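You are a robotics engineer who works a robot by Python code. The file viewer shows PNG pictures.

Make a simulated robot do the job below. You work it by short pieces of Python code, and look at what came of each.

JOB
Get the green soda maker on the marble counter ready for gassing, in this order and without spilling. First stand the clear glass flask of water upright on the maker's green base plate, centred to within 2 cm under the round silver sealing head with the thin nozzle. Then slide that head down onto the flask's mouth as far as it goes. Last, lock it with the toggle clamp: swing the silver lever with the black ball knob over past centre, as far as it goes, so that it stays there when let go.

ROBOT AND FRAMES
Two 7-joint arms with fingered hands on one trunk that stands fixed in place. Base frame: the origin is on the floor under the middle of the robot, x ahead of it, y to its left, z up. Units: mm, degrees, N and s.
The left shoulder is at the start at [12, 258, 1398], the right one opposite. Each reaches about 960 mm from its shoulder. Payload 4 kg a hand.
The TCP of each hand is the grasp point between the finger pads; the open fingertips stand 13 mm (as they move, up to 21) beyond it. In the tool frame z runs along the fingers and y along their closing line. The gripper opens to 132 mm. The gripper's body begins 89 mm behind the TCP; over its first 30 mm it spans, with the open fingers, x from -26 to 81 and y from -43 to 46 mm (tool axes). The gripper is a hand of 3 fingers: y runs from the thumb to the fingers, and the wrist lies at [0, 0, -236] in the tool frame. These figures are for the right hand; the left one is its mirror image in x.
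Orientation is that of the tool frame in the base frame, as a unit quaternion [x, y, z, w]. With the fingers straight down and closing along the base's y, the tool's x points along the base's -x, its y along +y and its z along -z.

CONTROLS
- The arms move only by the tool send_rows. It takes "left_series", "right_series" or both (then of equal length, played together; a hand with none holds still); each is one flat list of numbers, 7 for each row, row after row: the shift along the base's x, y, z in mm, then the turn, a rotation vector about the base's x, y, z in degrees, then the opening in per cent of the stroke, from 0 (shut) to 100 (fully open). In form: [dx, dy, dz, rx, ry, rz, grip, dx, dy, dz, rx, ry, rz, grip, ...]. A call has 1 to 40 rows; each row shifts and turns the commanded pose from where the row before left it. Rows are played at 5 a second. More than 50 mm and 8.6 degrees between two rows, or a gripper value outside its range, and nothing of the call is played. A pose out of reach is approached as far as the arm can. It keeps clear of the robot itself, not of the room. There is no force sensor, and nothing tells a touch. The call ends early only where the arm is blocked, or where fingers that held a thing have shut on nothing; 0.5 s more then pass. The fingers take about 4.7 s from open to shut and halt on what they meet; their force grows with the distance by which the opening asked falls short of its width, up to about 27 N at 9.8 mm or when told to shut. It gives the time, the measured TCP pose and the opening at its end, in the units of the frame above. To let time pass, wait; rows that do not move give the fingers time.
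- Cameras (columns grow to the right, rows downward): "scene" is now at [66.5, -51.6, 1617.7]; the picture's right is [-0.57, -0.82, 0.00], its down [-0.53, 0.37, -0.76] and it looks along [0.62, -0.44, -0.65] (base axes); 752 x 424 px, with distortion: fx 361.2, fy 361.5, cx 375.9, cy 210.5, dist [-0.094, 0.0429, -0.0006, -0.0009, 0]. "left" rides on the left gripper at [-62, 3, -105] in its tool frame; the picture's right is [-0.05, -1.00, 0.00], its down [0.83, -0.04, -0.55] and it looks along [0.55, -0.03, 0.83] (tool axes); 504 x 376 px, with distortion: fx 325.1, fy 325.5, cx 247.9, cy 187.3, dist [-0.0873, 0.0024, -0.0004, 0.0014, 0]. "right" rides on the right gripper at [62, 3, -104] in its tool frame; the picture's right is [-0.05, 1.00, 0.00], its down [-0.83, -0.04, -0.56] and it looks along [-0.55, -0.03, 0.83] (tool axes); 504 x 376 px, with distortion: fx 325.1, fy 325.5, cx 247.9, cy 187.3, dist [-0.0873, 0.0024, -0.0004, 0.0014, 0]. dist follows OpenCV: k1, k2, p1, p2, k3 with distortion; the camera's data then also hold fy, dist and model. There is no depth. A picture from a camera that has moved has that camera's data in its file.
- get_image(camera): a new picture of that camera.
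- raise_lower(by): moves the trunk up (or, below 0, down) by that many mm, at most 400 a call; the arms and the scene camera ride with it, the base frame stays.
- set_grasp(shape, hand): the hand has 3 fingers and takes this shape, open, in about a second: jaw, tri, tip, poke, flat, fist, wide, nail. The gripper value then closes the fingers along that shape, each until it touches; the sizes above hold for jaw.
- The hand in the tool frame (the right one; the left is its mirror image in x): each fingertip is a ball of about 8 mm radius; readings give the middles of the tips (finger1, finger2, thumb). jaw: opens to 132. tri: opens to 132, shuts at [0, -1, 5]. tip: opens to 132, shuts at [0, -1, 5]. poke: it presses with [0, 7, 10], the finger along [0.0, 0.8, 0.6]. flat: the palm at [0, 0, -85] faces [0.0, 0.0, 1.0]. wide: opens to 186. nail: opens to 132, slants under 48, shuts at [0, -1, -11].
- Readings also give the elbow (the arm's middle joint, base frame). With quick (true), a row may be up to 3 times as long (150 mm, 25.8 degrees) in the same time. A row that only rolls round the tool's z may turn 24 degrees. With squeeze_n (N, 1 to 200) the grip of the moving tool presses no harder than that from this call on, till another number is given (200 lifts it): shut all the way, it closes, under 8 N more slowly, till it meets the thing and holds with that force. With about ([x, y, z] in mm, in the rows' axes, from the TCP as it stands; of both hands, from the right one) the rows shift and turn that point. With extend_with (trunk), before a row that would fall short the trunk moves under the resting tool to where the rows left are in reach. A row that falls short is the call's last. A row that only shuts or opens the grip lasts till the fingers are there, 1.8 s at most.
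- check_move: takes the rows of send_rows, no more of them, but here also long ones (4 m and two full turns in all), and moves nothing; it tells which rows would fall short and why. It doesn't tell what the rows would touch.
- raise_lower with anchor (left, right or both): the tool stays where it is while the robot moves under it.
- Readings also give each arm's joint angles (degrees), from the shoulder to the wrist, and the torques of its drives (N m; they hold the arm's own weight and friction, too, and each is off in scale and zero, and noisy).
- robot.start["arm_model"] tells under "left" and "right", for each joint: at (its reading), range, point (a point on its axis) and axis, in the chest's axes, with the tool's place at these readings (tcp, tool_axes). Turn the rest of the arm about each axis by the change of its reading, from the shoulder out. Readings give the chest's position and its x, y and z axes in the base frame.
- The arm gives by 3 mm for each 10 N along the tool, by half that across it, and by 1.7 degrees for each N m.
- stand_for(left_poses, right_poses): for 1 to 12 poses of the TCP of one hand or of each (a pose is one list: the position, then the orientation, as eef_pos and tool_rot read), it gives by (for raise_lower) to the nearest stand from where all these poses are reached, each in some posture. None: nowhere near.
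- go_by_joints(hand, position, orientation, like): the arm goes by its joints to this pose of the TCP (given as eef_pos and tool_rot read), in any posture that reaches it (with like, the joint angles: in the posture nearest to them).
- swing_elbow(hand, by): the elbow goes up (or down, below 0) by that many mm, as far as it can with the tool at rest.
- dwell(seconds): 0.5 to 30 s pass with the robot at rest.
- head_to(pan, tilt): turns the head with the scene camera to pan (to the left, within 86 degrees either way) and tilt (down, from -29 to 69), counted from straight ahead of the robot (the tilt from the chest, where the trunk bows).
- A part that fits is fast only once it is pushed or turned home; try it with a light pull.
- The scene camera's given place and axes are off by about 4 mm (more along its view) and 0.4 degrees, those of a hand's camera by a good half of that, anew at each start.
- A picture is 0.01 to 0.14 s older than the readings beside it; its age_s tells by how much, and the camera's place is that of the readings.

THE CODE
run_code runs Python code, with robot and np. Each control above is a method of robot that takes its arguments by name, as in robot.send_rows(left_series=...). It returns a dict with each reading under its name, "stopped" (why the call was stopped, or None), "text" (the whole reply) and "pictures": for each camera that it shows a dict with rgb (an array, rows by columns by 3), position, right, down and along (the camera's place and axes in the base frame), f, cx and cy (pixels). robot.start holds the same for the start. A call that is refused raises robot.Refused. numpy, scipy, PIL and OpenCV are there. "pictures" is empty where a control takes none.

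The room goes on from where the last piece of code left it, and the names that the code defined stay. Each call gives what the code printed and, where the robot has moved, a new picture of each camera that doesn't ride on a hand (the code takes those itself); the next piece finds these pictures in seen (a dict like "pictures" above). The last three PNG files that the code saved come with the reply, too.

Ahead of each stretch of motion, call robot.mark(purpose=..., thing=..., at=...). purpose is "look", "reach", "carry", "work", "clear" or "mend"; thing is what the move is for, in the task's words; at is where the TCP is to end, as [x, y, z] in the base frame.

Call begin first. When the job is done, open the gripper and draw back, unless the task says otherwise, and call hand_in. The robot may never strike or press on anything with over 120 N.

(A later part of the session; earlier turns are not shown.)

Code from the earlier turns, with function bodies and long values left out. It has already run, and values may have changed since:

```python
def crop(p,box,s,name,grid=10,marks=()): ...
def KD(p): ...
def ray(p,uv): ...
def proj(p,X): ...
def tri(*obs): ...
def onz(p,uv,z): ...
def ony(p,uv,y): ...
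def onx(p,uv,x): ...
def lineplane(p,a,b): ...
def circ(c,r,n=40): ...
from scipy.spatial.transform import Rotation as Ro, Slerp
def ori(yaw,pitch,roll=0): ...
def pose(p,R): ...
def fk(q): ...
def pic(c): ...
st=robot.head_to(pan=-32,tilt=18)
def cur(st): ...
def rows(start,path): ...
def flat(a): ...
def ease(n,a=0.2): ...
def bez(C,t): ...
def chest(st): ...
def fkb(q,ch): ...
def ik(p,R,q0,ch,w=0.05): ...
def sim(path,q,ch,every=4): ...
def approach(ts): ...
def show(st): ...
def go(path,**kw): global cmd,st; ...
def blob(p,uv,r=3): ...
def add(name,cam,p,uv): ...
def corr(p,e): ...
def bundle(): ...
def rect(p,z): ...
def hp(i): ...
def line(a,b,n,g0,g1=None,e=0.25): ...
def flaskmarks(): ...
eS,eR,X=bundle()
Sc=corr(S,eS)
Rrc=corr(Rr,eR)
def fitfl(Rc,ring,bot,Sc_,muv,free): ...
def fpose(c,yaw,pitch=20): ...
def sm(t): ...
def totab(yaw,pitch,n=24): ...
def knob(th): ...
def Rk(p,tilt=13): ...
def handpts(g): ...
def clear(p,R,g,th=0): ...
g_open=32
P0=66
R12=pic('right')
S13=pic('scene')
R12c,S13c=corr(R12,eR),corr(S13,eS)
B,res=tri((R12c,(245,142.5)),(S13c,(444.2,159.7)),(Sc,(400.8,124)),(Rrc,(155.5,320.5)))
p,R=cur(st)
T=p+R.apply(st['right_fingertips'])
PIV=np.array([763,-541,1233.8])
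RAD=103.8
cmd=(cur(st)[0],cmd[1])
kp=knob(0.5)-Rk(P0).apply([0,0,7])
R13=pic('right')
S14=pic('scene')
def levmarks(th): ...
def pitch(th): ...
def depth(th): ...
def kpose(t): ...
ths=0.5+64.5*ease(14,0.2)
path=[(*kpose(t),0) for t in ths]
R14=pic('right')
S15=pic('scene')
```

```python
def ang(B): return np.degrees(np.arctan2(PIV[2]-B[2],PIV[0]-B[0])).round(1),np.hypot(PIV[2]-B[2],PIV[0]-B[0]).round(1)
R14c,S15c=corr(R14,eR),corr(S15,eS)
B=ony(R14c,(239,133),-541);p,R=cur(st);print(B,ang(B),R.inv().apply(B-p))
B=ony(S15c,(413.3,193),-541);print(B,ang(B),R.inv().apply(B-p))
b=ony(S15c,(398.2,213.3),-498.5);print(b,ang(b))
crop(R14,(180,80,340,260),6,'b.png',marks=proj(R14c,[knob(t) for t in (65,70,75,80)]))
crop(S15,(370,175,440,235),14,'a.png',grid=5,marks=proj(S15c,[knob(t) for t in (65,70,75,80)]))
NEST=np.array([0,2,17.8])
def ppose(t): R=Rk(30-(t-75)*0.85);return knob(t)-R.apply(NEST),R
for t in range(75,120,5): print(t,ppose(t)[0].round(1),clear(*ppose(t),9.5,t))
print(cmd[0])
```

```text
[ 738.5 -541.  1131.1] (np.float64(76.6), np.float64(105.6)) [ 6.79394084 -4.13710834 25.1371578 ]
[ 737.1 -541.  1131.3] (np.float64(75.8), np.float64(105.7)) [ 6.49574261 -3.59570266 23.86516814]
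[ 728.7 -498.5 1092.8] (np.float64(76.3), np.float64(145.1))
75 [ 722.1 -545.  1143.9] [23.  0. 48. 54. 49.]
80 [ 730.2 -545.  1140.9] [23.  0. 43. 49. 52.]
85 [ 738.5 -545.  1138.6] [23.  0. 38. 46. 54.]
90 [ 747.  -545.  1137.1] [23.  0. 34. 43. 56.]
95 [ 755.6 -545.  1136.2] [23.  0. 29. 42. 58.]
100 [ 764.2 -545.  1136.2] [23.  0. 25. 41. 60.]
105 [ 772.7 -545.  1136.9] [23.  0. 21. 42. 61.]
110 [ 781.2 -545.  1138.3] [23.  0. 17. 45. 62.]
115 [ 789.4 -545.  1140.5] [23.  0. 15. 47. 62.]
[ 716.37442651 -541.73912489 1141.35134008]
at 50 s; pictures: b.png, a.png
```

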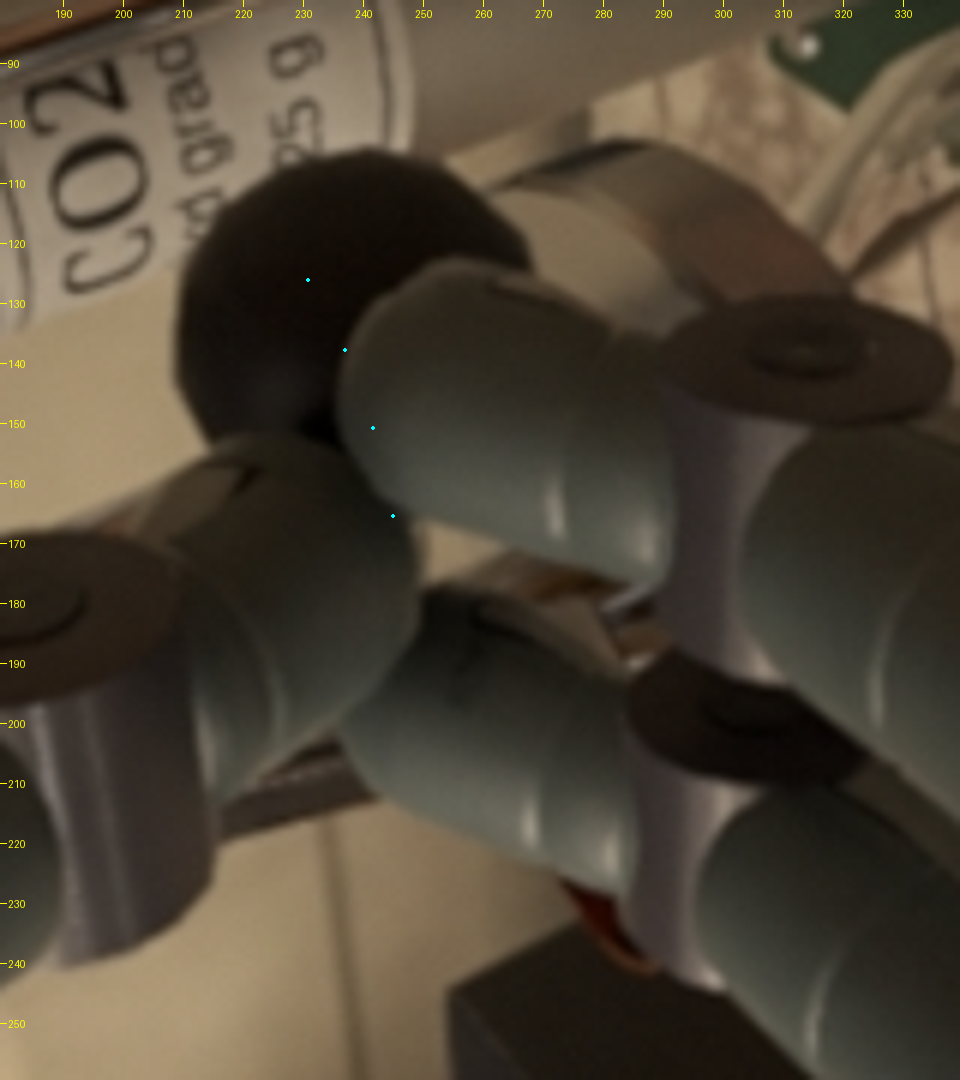

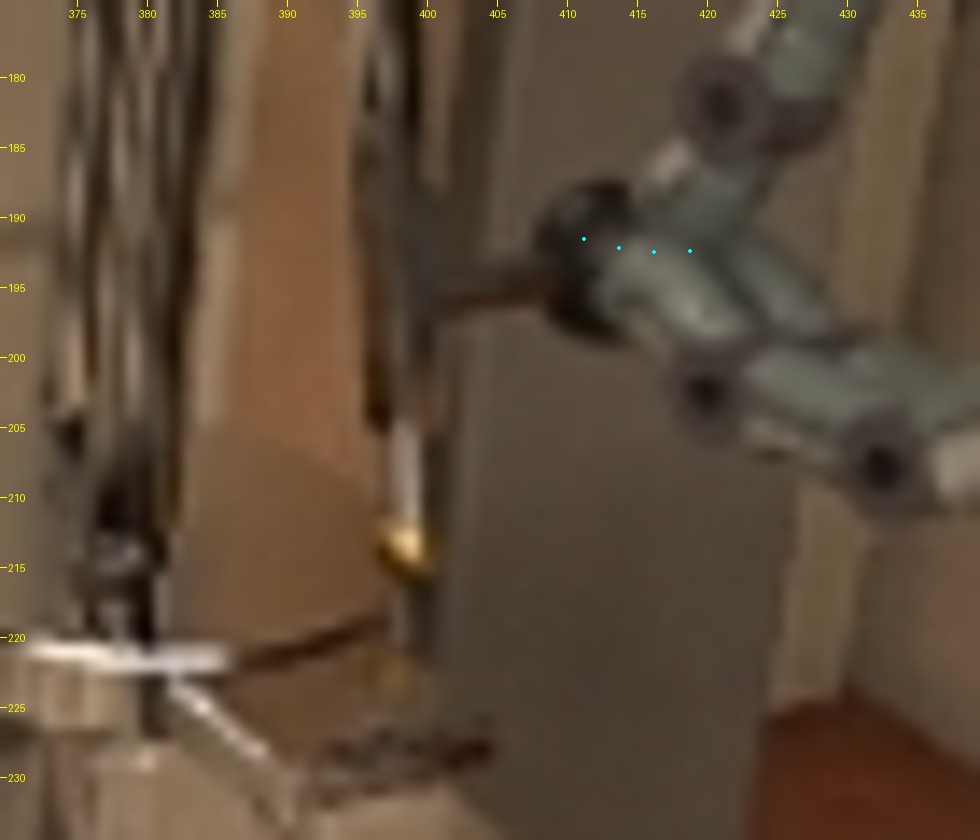

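```python
PIV=np.array([763,-541.5,1232.6])
cmd=(cmd[0]+[-1.5,1.2,0],cmd[1])
ths=[73.5,76,79,82,85,88,91,93.5,96,98,99.5]
path=[(*ppose(t),10) for t in ths]
robot.mark(purpose='work',thing='silver lever with the black ball knob',at=[float(v) for v in path[-1][0]])
go(path,squeeze_n=200)
R15=pic('right');S16=pic('scene')
crop(R15,(0,0,504,376),3,'b.png',grid=20,marks=proj(corr(R15,eR),[knob(t) for t in (85,90,95,100,105,110)]))
crop(S16,(350,135,450,235),10,'a.png',marks=proj(corr(S16,eS),np.vstack([levmarks(t)[-3:] for t in (90,100,110)])))
```

```text
stopped None
clock 53.0
right_eef_pos [764.4, -544.6, 1135.0]
right_tool_rot [0.586, -0.483, 0.393, -0.518]
right_finger_gap 12.8
right_fingertips [[11.6, 14.2, 5.5], [-11.9, 14.0, 4.7], [-0.7, -16.4, 3.6]]
right_joint angles [40.1, 52.7, -0.6, 71.7, -86.1, 39.4, -42.8]
right_joint torques [20.11, 24.21, 8.73, 8.79, 1.72, -1.51, 0.02]
right_elbow [195.8, -526.9, 1028.5]
chest position [25.8, -1.7, 1193.4]
["right joints allow a turn about the tool's z of: [340.0, -120.0]"]
err [1.1 0.9 0. ] [ 0.24 -0.03  0.12]
at 53 s; pictures: scene, b.png, a.png
```

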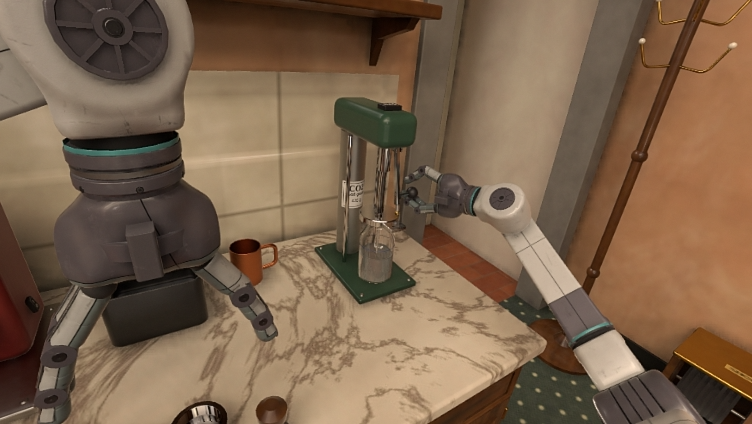

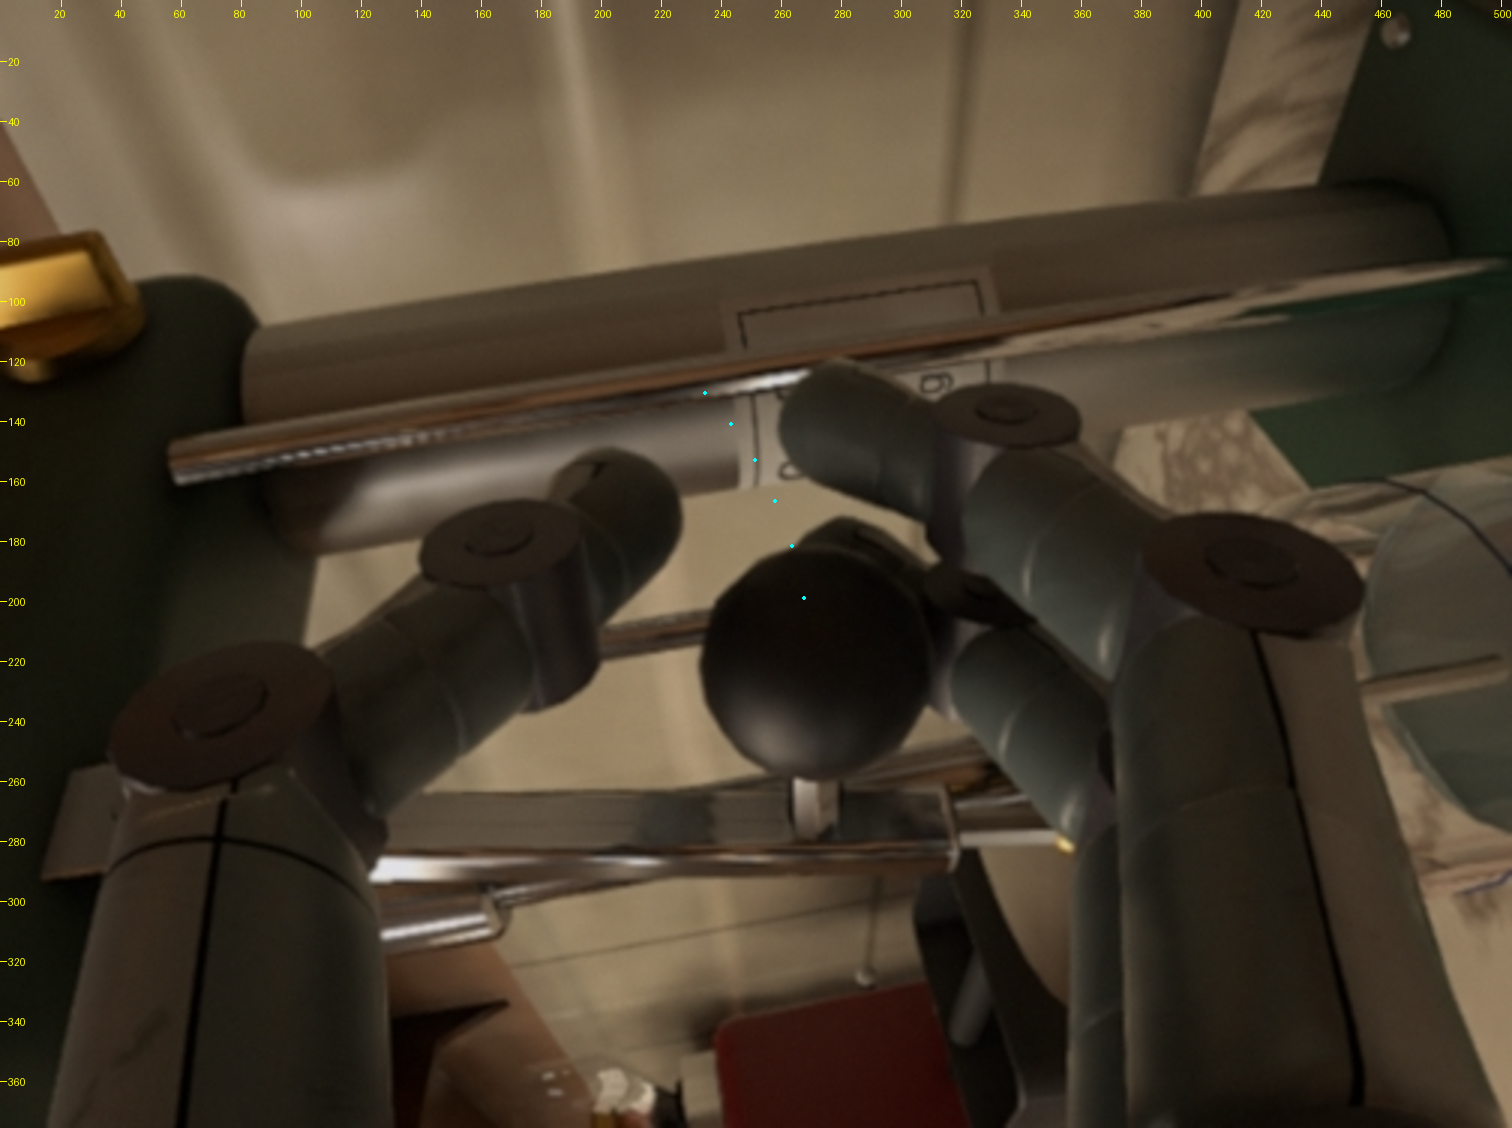

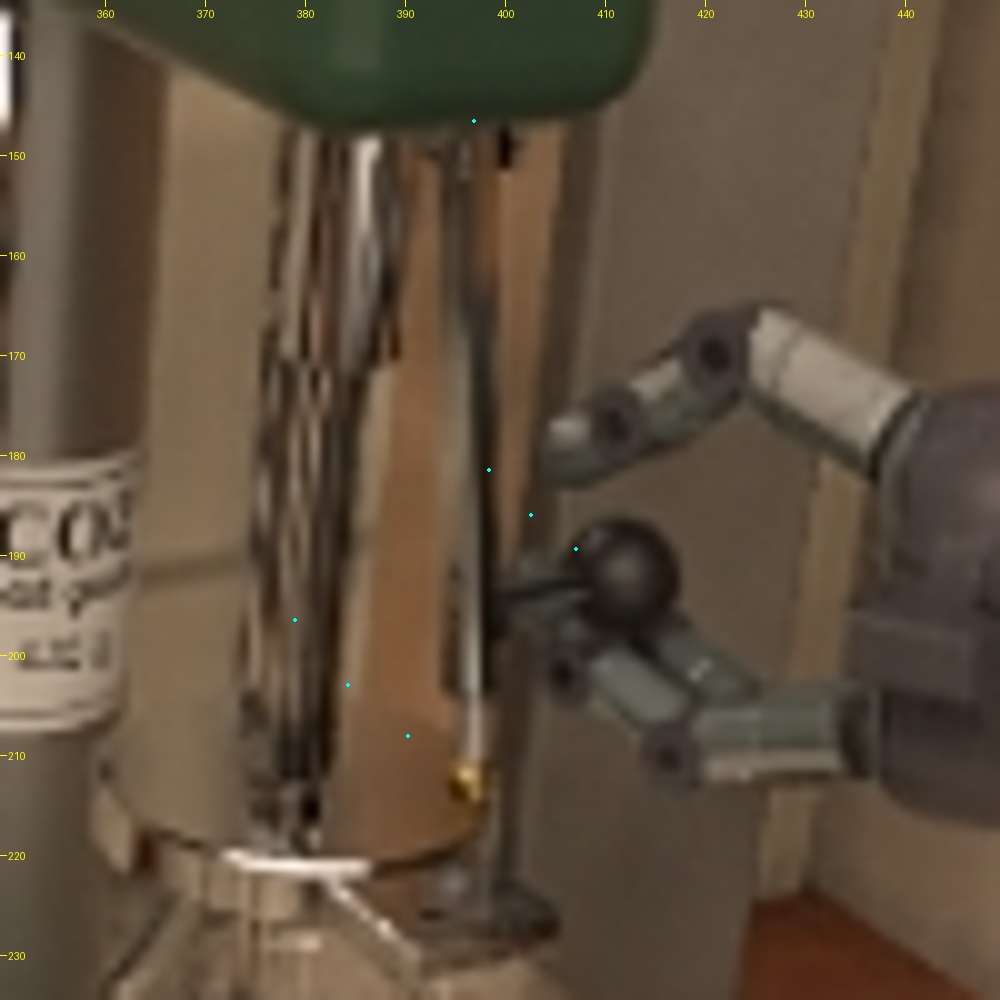

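```python
R15c,S16c=corr(R15,eR),corr(S16,eS);p,R=cur(st)
def ballcam(c,uv,rpx):
    o,d=ray(c,uv);_,d2=ray(c,(uv[0],uv[1]+rpx));return o+d*13.6/np.sin(np.arccos(d@d2))
for B in (ony(R15c,(271,220.3),-541),ballcam(R15c,(271,220.3),38.5),ony(S16c,(412,191.8),-541)): print(B.round(1),ang(B),R.inv().apply(B-p).round(1))
b=ony(S16c,(396.3,212.5),-498.5);print(b,ang(b))
crop(S16,(375,195,420,235),22,'a.png',grid=5)
def jac(q,ch):
    t,M,_=fkb(q,ch);J=[]
    for i in range(7):
        d=np.zeros(7);d[i]=0.1;J.append((fkb(q+d,ch)[0]-t)/np.radians(0.1)/1000)
    return np.array(J)
print(jac(np.array(st['right_joint angles']),chest(st)).round(3))
NEST=np.array([0,2.5,20.])
def ppose(t): R=Rk(4-(t-80)*0.4,10);return knob(t)-R.apply(NEST),R
for t in range(75,120,5): print(t,ppose(t)[0].round(1),clear(*ppose(t),0,t))
print(cmd[0])
```

```text
[ 744.1 -541.  1130. ] (np.float64(79.6), np.float64(104.3)) [ -7.9   8.2 -17.9]
[ 744.9 -540.  1129.9] (np.float64(80.0), np.float64(104.3)) [ -8.7   8.2 -16.9]
[ 744.1 -541.  1130.5] (np.float64(79.5), np.float64(103.8)) [ -7.9   7.7 -18. ]
[ 737.7 -498.5 1089.8] (np.float64(80.0), np.float64(145.0))
[[ 0.049 -0.     0.699]
 [-0.148 -0.407  0.243]
 [-0.108 -0.346  0.466]
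 [-0.057  0.431  0.348]
 [-0.035  0.064  0.146]
 [-0.064  0.156 -0.165]
 [ 0.    -0.     0.   ]]
75 [ 716.8 -545.  1136.9] [22. -2. 45. 40. 67.]
80 [ 725.5 -545.  1134.2] [22. -2. 39. 38. 68.]
85 [ 734.4 -545.  1132.4] [22. -2. 33. 38. 69.]
90 [ 743.3 -545.  1131.3] [22. -2. 27. 37. 70.]
95 [ 752.3 -545.  1131. ] [22. -2. 23. 37. 72.]
100 [ 761.2 -545.  1131.5] [22. -2. 18. 37. 72.]
105 [ 770.  -545.  1132.8] [22. -2. 15. 40. 72.]
110 [ 778.6 -545.  1134.8] [23. -2. 13. 41. 72.]
115 [ 787.  -545.  1137.6] [23. -2. 12. 44. 71.]
[ 763.32895283 -545.50412877 1134.96344114]
at 53 s; pictures: a.png
```

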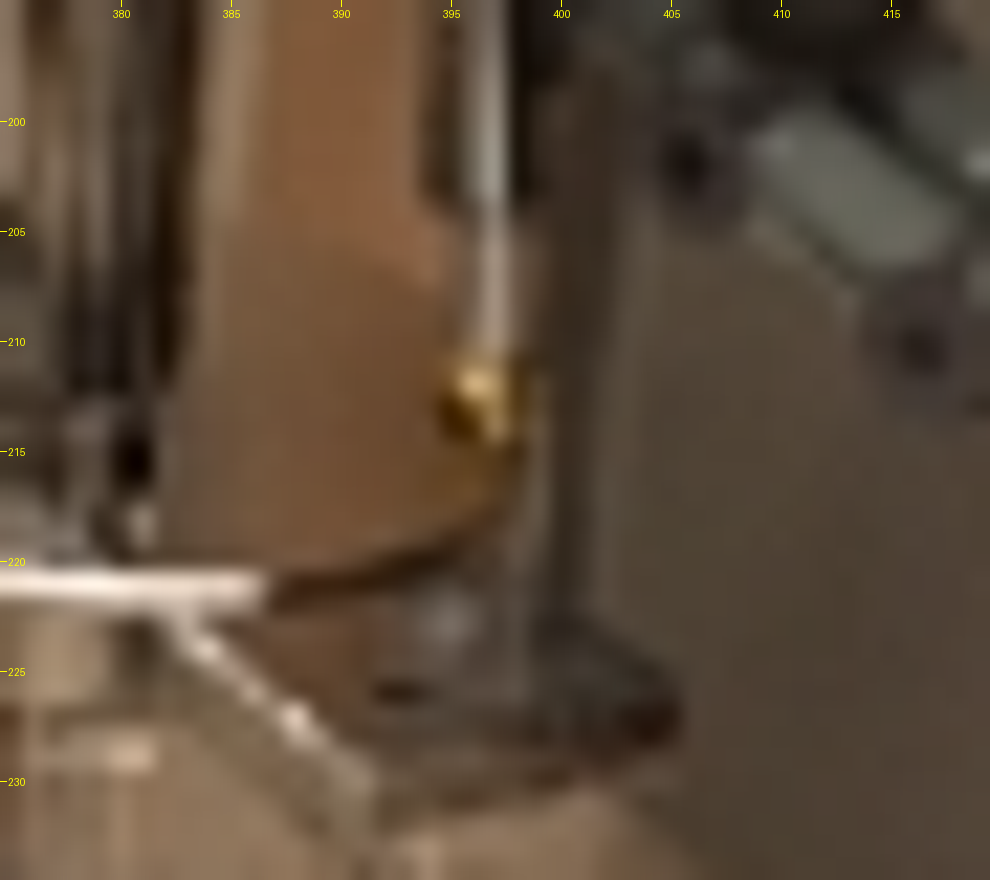

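```python
e=ppose(75);sl=Slerp([0,1],Ro.concatenate([cmd[1],e[1]]))
path=[(cmd[0],cmd[1],26)]+[(bez([cmd[0],(750,-540,1128),(730,-542,1129),e[0]],t),sl(min(t,1)),26 if t<0.85 else 10) for t in ease(5,0.3)]+[(e[0],e[1],0)]
robot.mark(purpose='mend',thing='black ball knob of the silver lever',at=[float(v) for v in e[0]])
go(path)
R16=pic('right');S17=pic('scene')
crop(R16,(0,0,504,376),3,'b.png',grid=20,marks=proj(corr(R16,eR),[knob(t) for t in (75,80,85,90,95,100,105,110)]))
crop(S17,(350,135,450,235),10,'a.png',marks=proj(corr(S17,eS),np.vstack([levmarks(t)[-3:] for t in (80,90,100,110)])))
```

```text
stopped None
clock 56.3
right_eef_pos [717.6, -543.8, 1136.2]
right_tool_rot [0.567, -0.482, 0.422, -0.517]
right_finger_gap 0.0
right_fingertips [[11.7, 1.3, 4.3], [-12.4, 0.6, 3.8], [0.0, -3.2, 2.3]]
right_joint angles [24.6, 56.2, 8.9, 83.6, -85.9, 33.1, -38.2]
right_joint torques [13.25, 23.72, 6.34, 6.44, 0.91, -0.59, 0.03]
right_elbow [137.0, -542.9, 1018.5]
chest position [24.4, -3.0, 1192.9]
["right joints allow a turn about the tool's z of: [360.0, -130.0]"]
err [ 0.8  1.2 -0.7] [0.04 0.33 0.35]
at 56 s; pictures: scene, b.png, a.png
```

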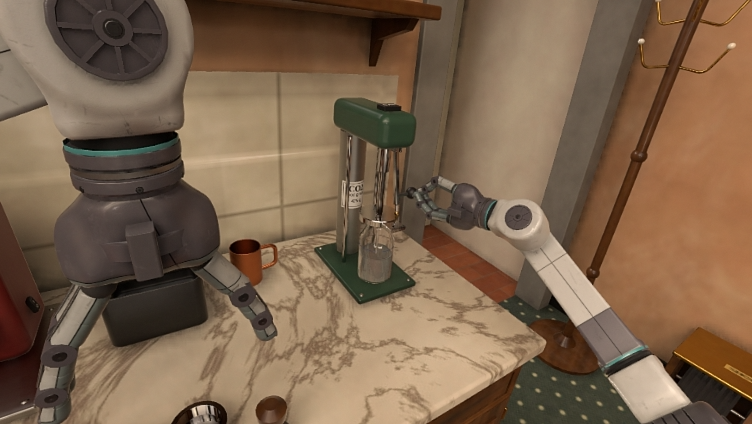

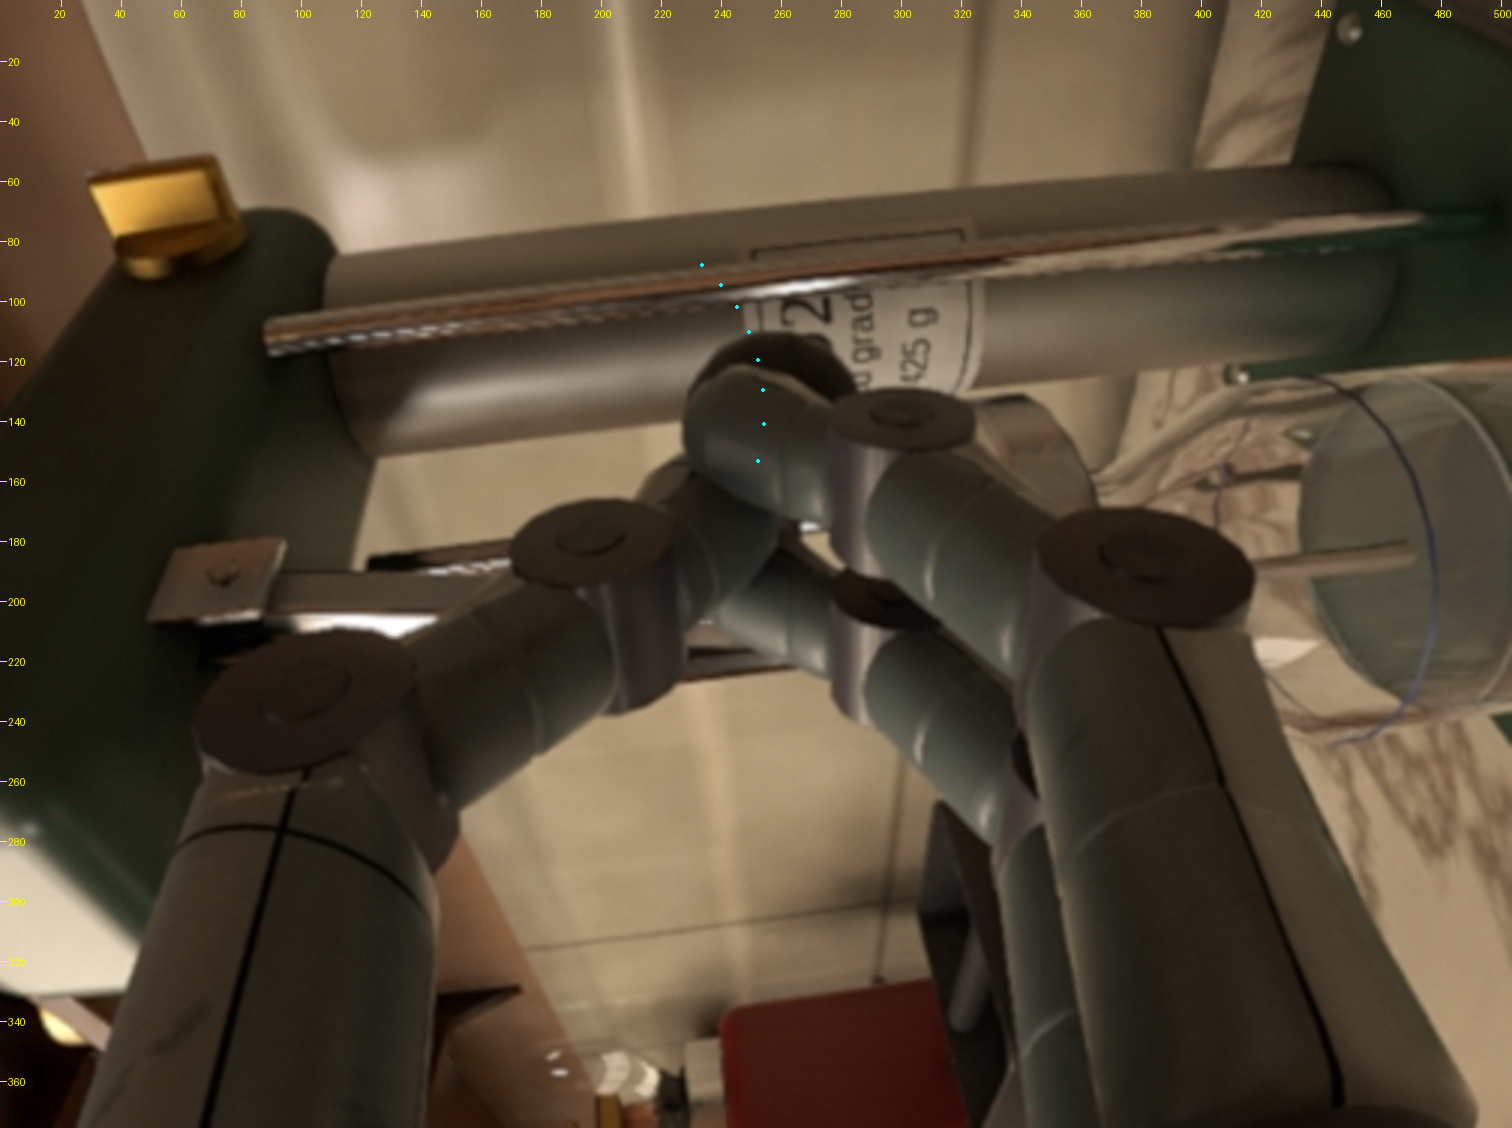

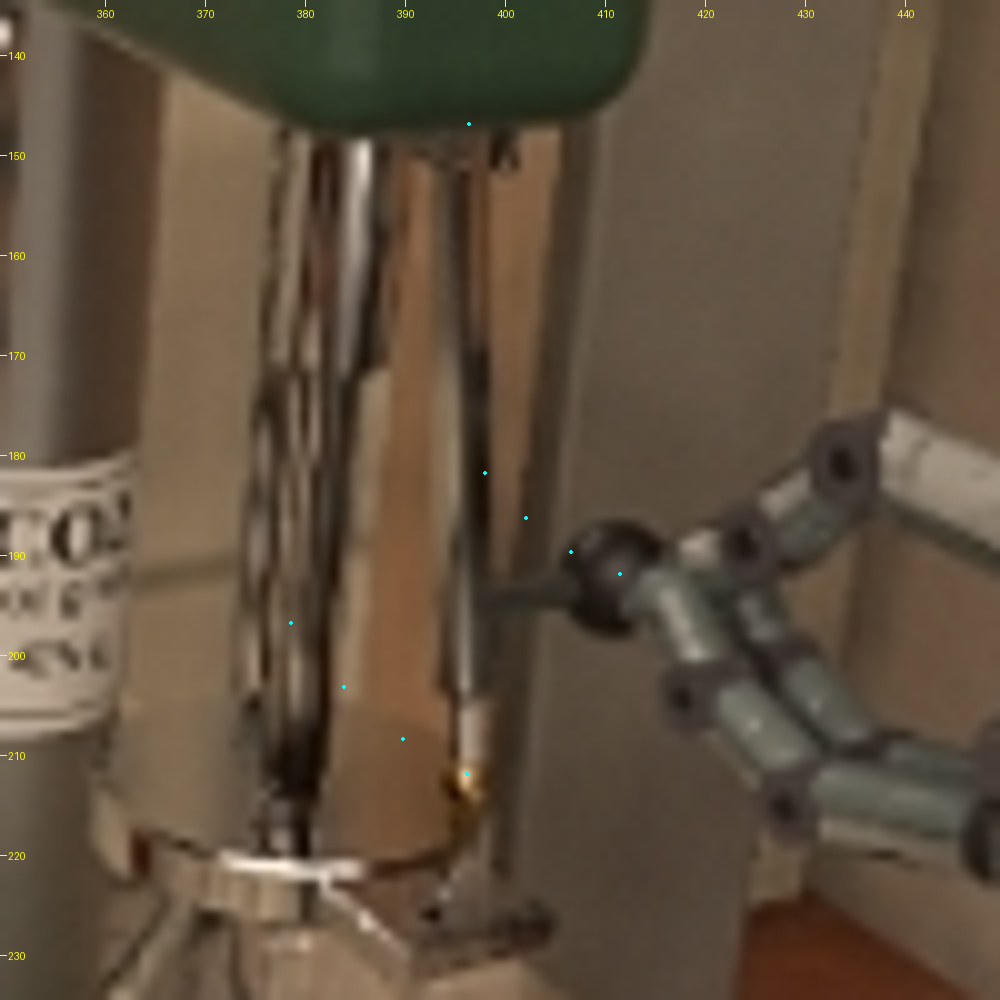

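```python
tq0=np.array(st['right_joint torques'])
NEST=np.array([3,-1.8,23.5])
def force():
    J=jac(np.array(st['right_joint angles']),chest(st));d=np.array(st['right_joint torques'])-tq0
    print('dtorque',d.round(2),'rough force',np.linalg.lstsq(J,d,rcond=None)[0].round(1))
path=[(*ppose(t),0) for t in [78,80.5,83,85.5,88,90,92]]
robot.mark(purpose='work',thing='silver lever with the black ball knob',at=[float(v) for v in ppose(100)[0]])
go(path);force()
def look():
    global Rn,Sn
    Rn=pic('right');Sn=pic('scene')
    crop(Rn,(0,0,504,376),3,'b.png',grid=20,marks=proj(corr(Rn,eR),[knob(t) for t in (80,90,100,110)]))
    crop(Sn,(350,135,450,235),10,'a.png',marks=proj(corr(Sn,eS),np.vstack([levmarks(t)[-3:] for t in (80,90,100,110)])))
look()
```

```text
stopped None
clock 58.2
right_eef_pos [740.2, -543.1, 1128.1]
right_tool_rot [-0.537, 0.451, -0.455, 0.548]
right_finger_gap 0.0
right_fingertips [[11.7, 1.3, 4.3], [-11.8, 2.5, 3.3], [0.2, -4.8, 3.2]]
right_joint angles [28.7, 46.4, 8.8, 78.7, -81.3, 30.0, -53.7]
right_joint torques [14.86, 18.83, 2.67, 8.4, 0.07, -0.27, 0.08]
right_elbow [168.5, -506.0, 978.6]
chest position [23.4, -2.8, 1193.3]
["right joints allow a turn about the tool's z of: [360.0, -110.0]"]
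err [-2.8 -0.5  1.4] [ 0.47 -0.02  0.28]
dtorque [ 1.61 -4.89 -3.67  1.96 -0.84  0.32  0.05] rough force [17.2  6.7  1.1]
at 58 s; pictures: scene, b.png, a.png
```

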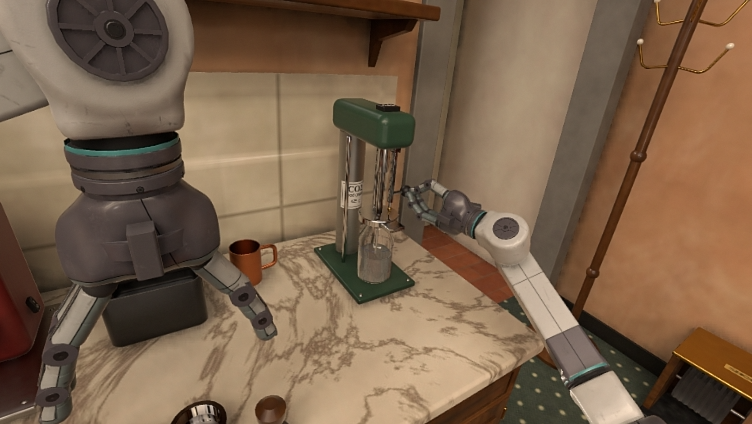

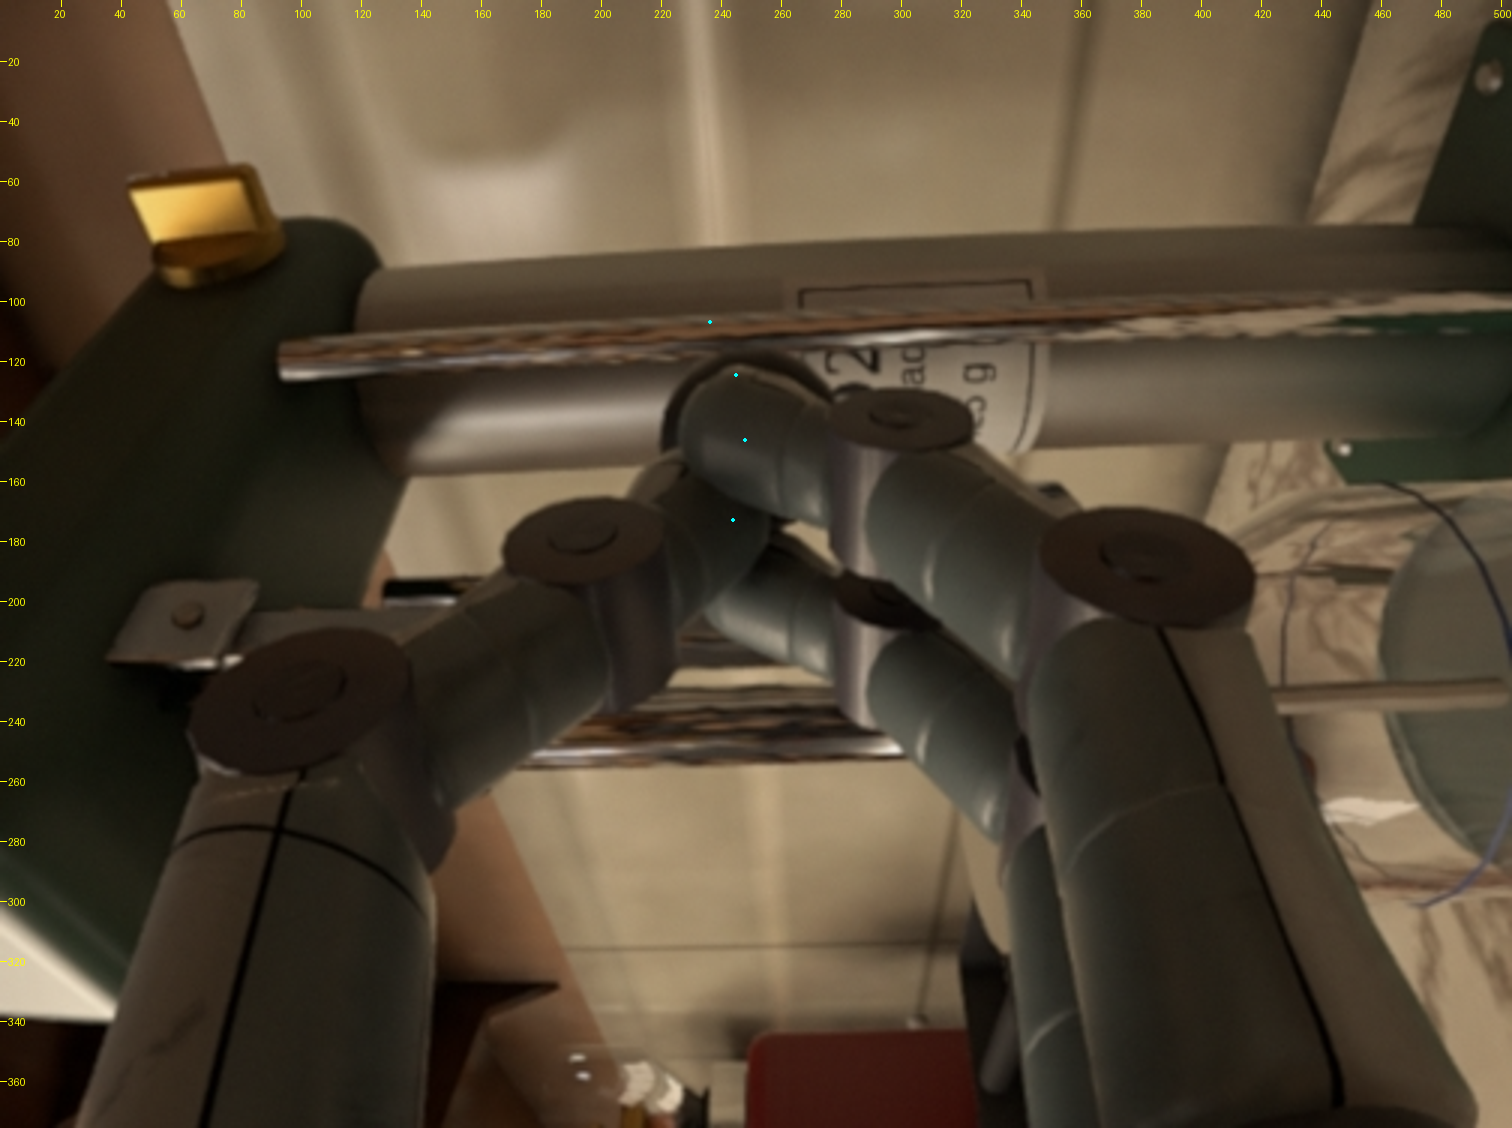

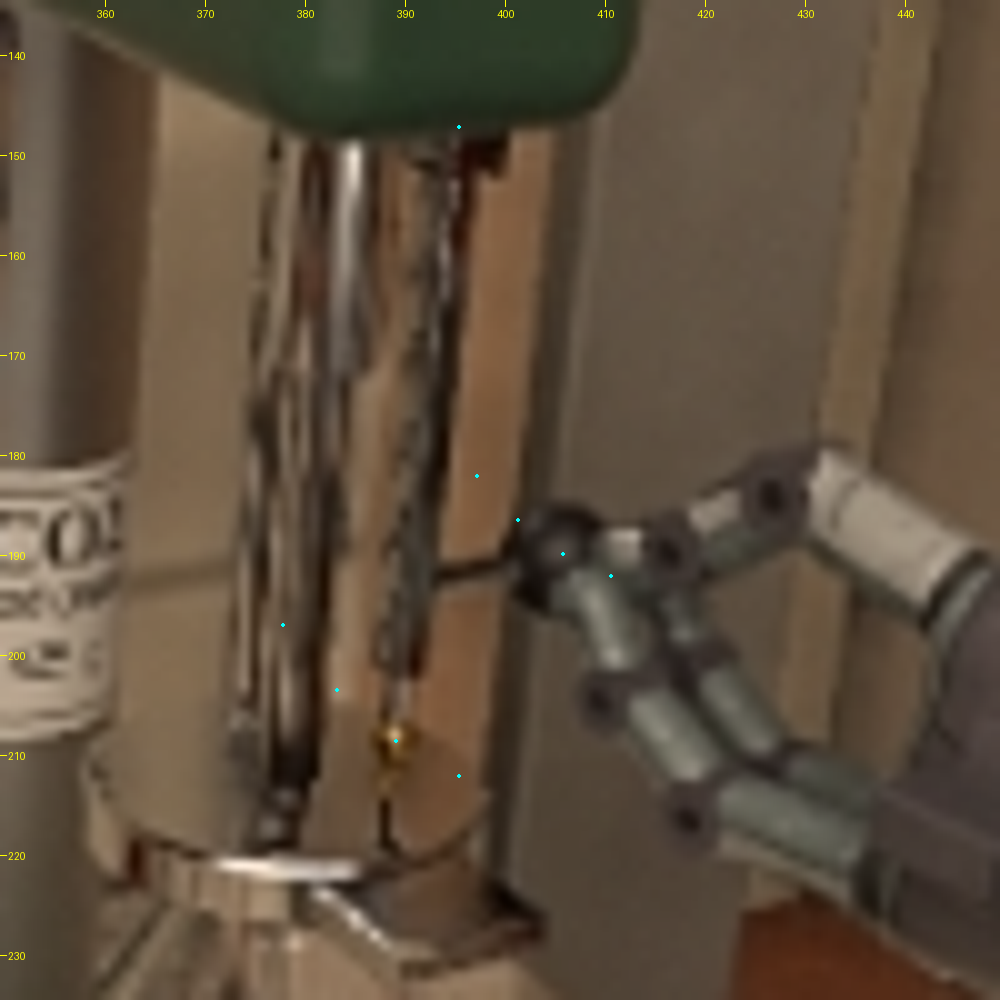

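```python
path=[(*ppose(t),0) for t in [94,96,98,100,101.5]]
robot.mark(purpose='work',thing='silver lever with the black ball knob',at=[float(v) for v in path[-1][0]])
go(path);force();look()
```

```text
stopped None
clock 59.5
right_eef_pos [748.7, -543.7, 1129.0]
right_tool_rot [-0.523, 0.432, -0.475, 0.561]
right_finger_gap 0.0
right_fingertips [[12.4, 0.4, 3.6], [-12.3, -0.7, 1.8], [-0.2, -6.0, 3.5]]
right_joint angles [31.7, 41.1, 9.6, 75.3, -78.1, 30.1, -63.5]
right_joint torques [17.6, 15.88, 1.41, 5.59, -0.76, -0.88, 0.12]
right_elbow [187.4, -483.0, 970.7]
chest position [18.1, -2.0, 1192.4]
["right joints allow a turn about the tool's z of: [360.0, -100.0]"]
err [-11.6  -1.1   1.8] [ 0.11 -0.05  0.17]
dtorque [ 4.35 -7.84 -4.93 -0.85 -1.67 -0.29  0.09] rough force [39.3  4.1  3. ]
at 59 s; pictures: scene, b.png, a.png
```

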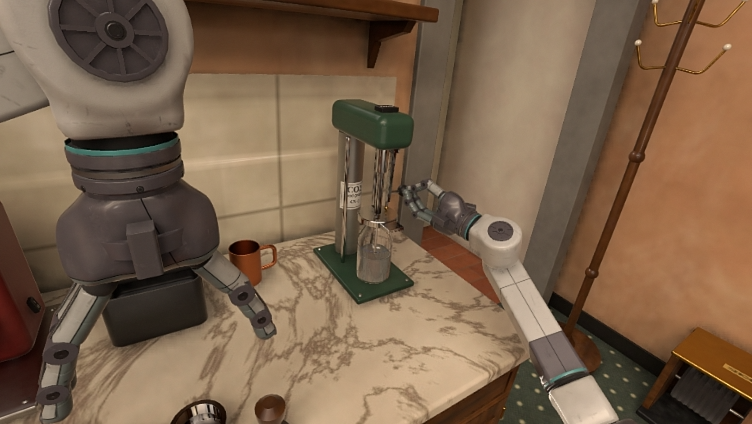

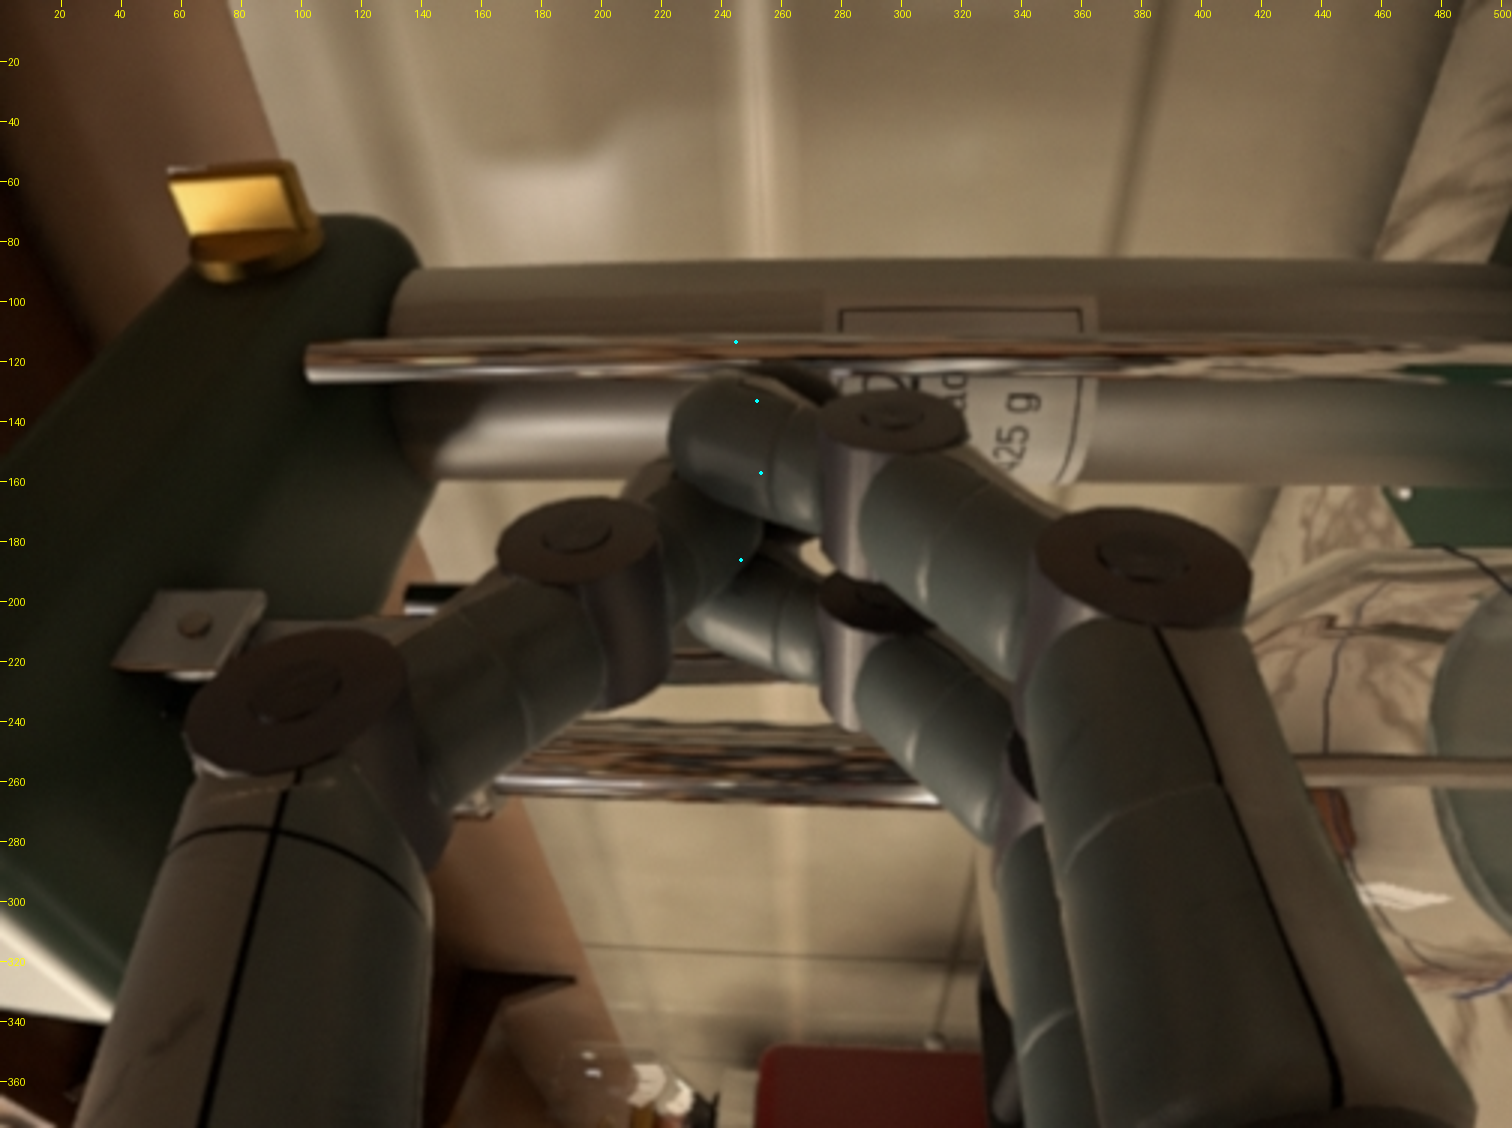

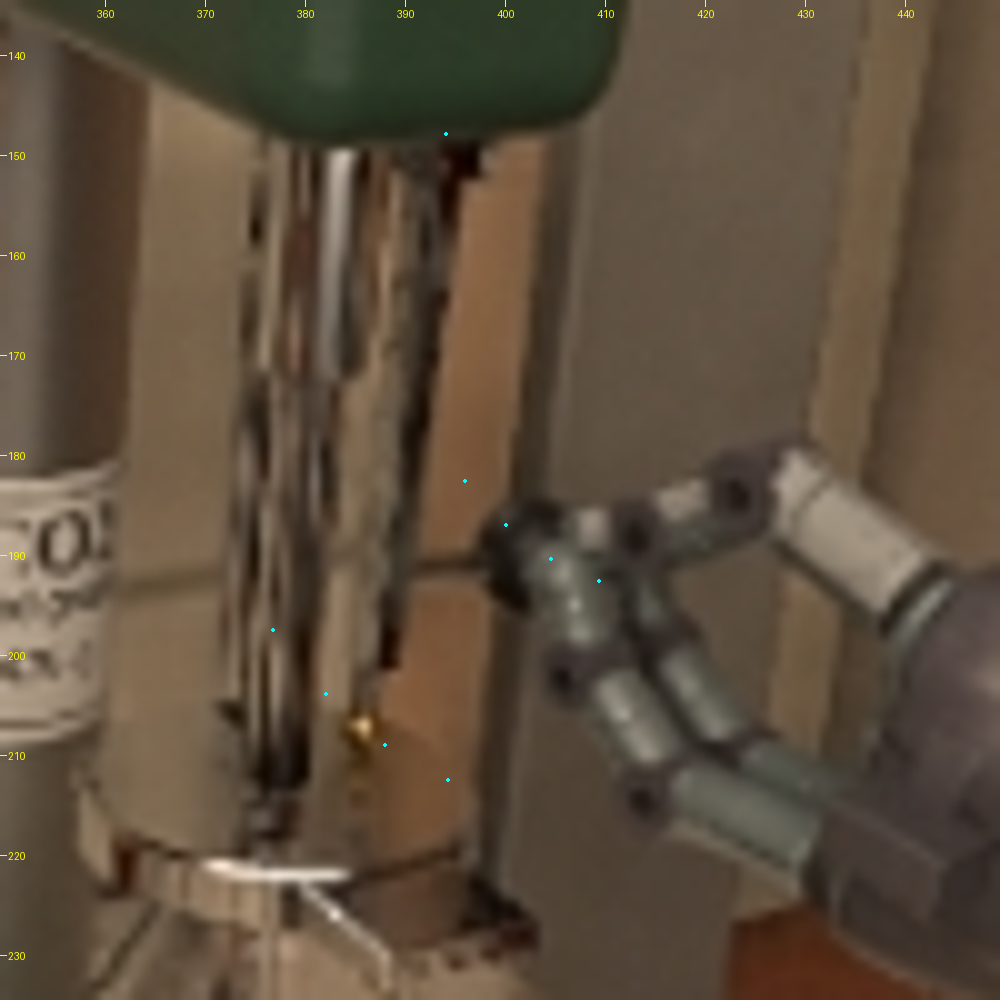

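```python
Sload=Sn;b=ony(corr(Sload,eS),(385.6,207.3),-498.5);print('loaded',b,ang(b))
end=np.array([600,-580,1160.]);Rend=Rk(8,10);sl=Slerp([0,1],Ro.concatenate([cmd[1],Rend]))
path=[(bez([cmd[0],cmd[0]+[-70,-6,0],end],t),sl(float(sm(t))),0 if t<0.15 else 100) for t in ease(12,0.35)]
print(robot.check_move(right_series=flat(rows(cmd,path)))['text'])
robot.mark(purpose='clear',thing='silver lever with the black ball knob',at=[float(v) for v in end])
go(path)
Rn=pic('right');Sn=pic('scene')
crop(Rn,(0,0,504,376),3,'b.png',grid=20,marks=proj(corr(Rn,eR),np.vstack([levmarks(t)[-3:] for t in (90,94)])))
crop(Sn,(335,135,445,300),7,'a.png',marks=proj(corr(Sn,eS),np.vstack([levmarks(t)[-3:] for t in (90,100)])))
```

```text
loaded [ 771.4 -498.5 1089.8] (np.float64(93.4), np.float64(143.0))
every row is in reach
right fingertips at the last pose, as now bent (base frame): [[606.0, -590.0, 1159.0], [601.0, -567.0, 1160.0], [604.0, -578.0, 1165.0]]
stopped None
clock 62.1
right_eef_pos [600.2, -578.9, 1158.4]
right_tool_rot [0.572, -0.492, 0.415, -0.509]
right_finger_gap 130.8
right_fingertips [[11.9, 74.1, 4.1], [-12.0, 74.2, 5.4], [-0.1, -75.2, 4.4]]
right_joint angles [-2.6, 55.2, 39.9, 97.6, -83.4, 42.4, -35.0]
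right_joint torques [8.11, 25.81, 6.0, 5.16, 1.04, -0.55, -0.02]
right_elbow [47.0, -551.2, 1011.1]
chest position [23.8, -2.6, 1192.7]
["right joints allow a turn about the tool's z of: [240.0, -130.0]"]
err [ 0.2  1.1 -1.6] [ 0.1   0.07 -0.  ]
at 62 s; pictures: scene, b.png, a.png
```

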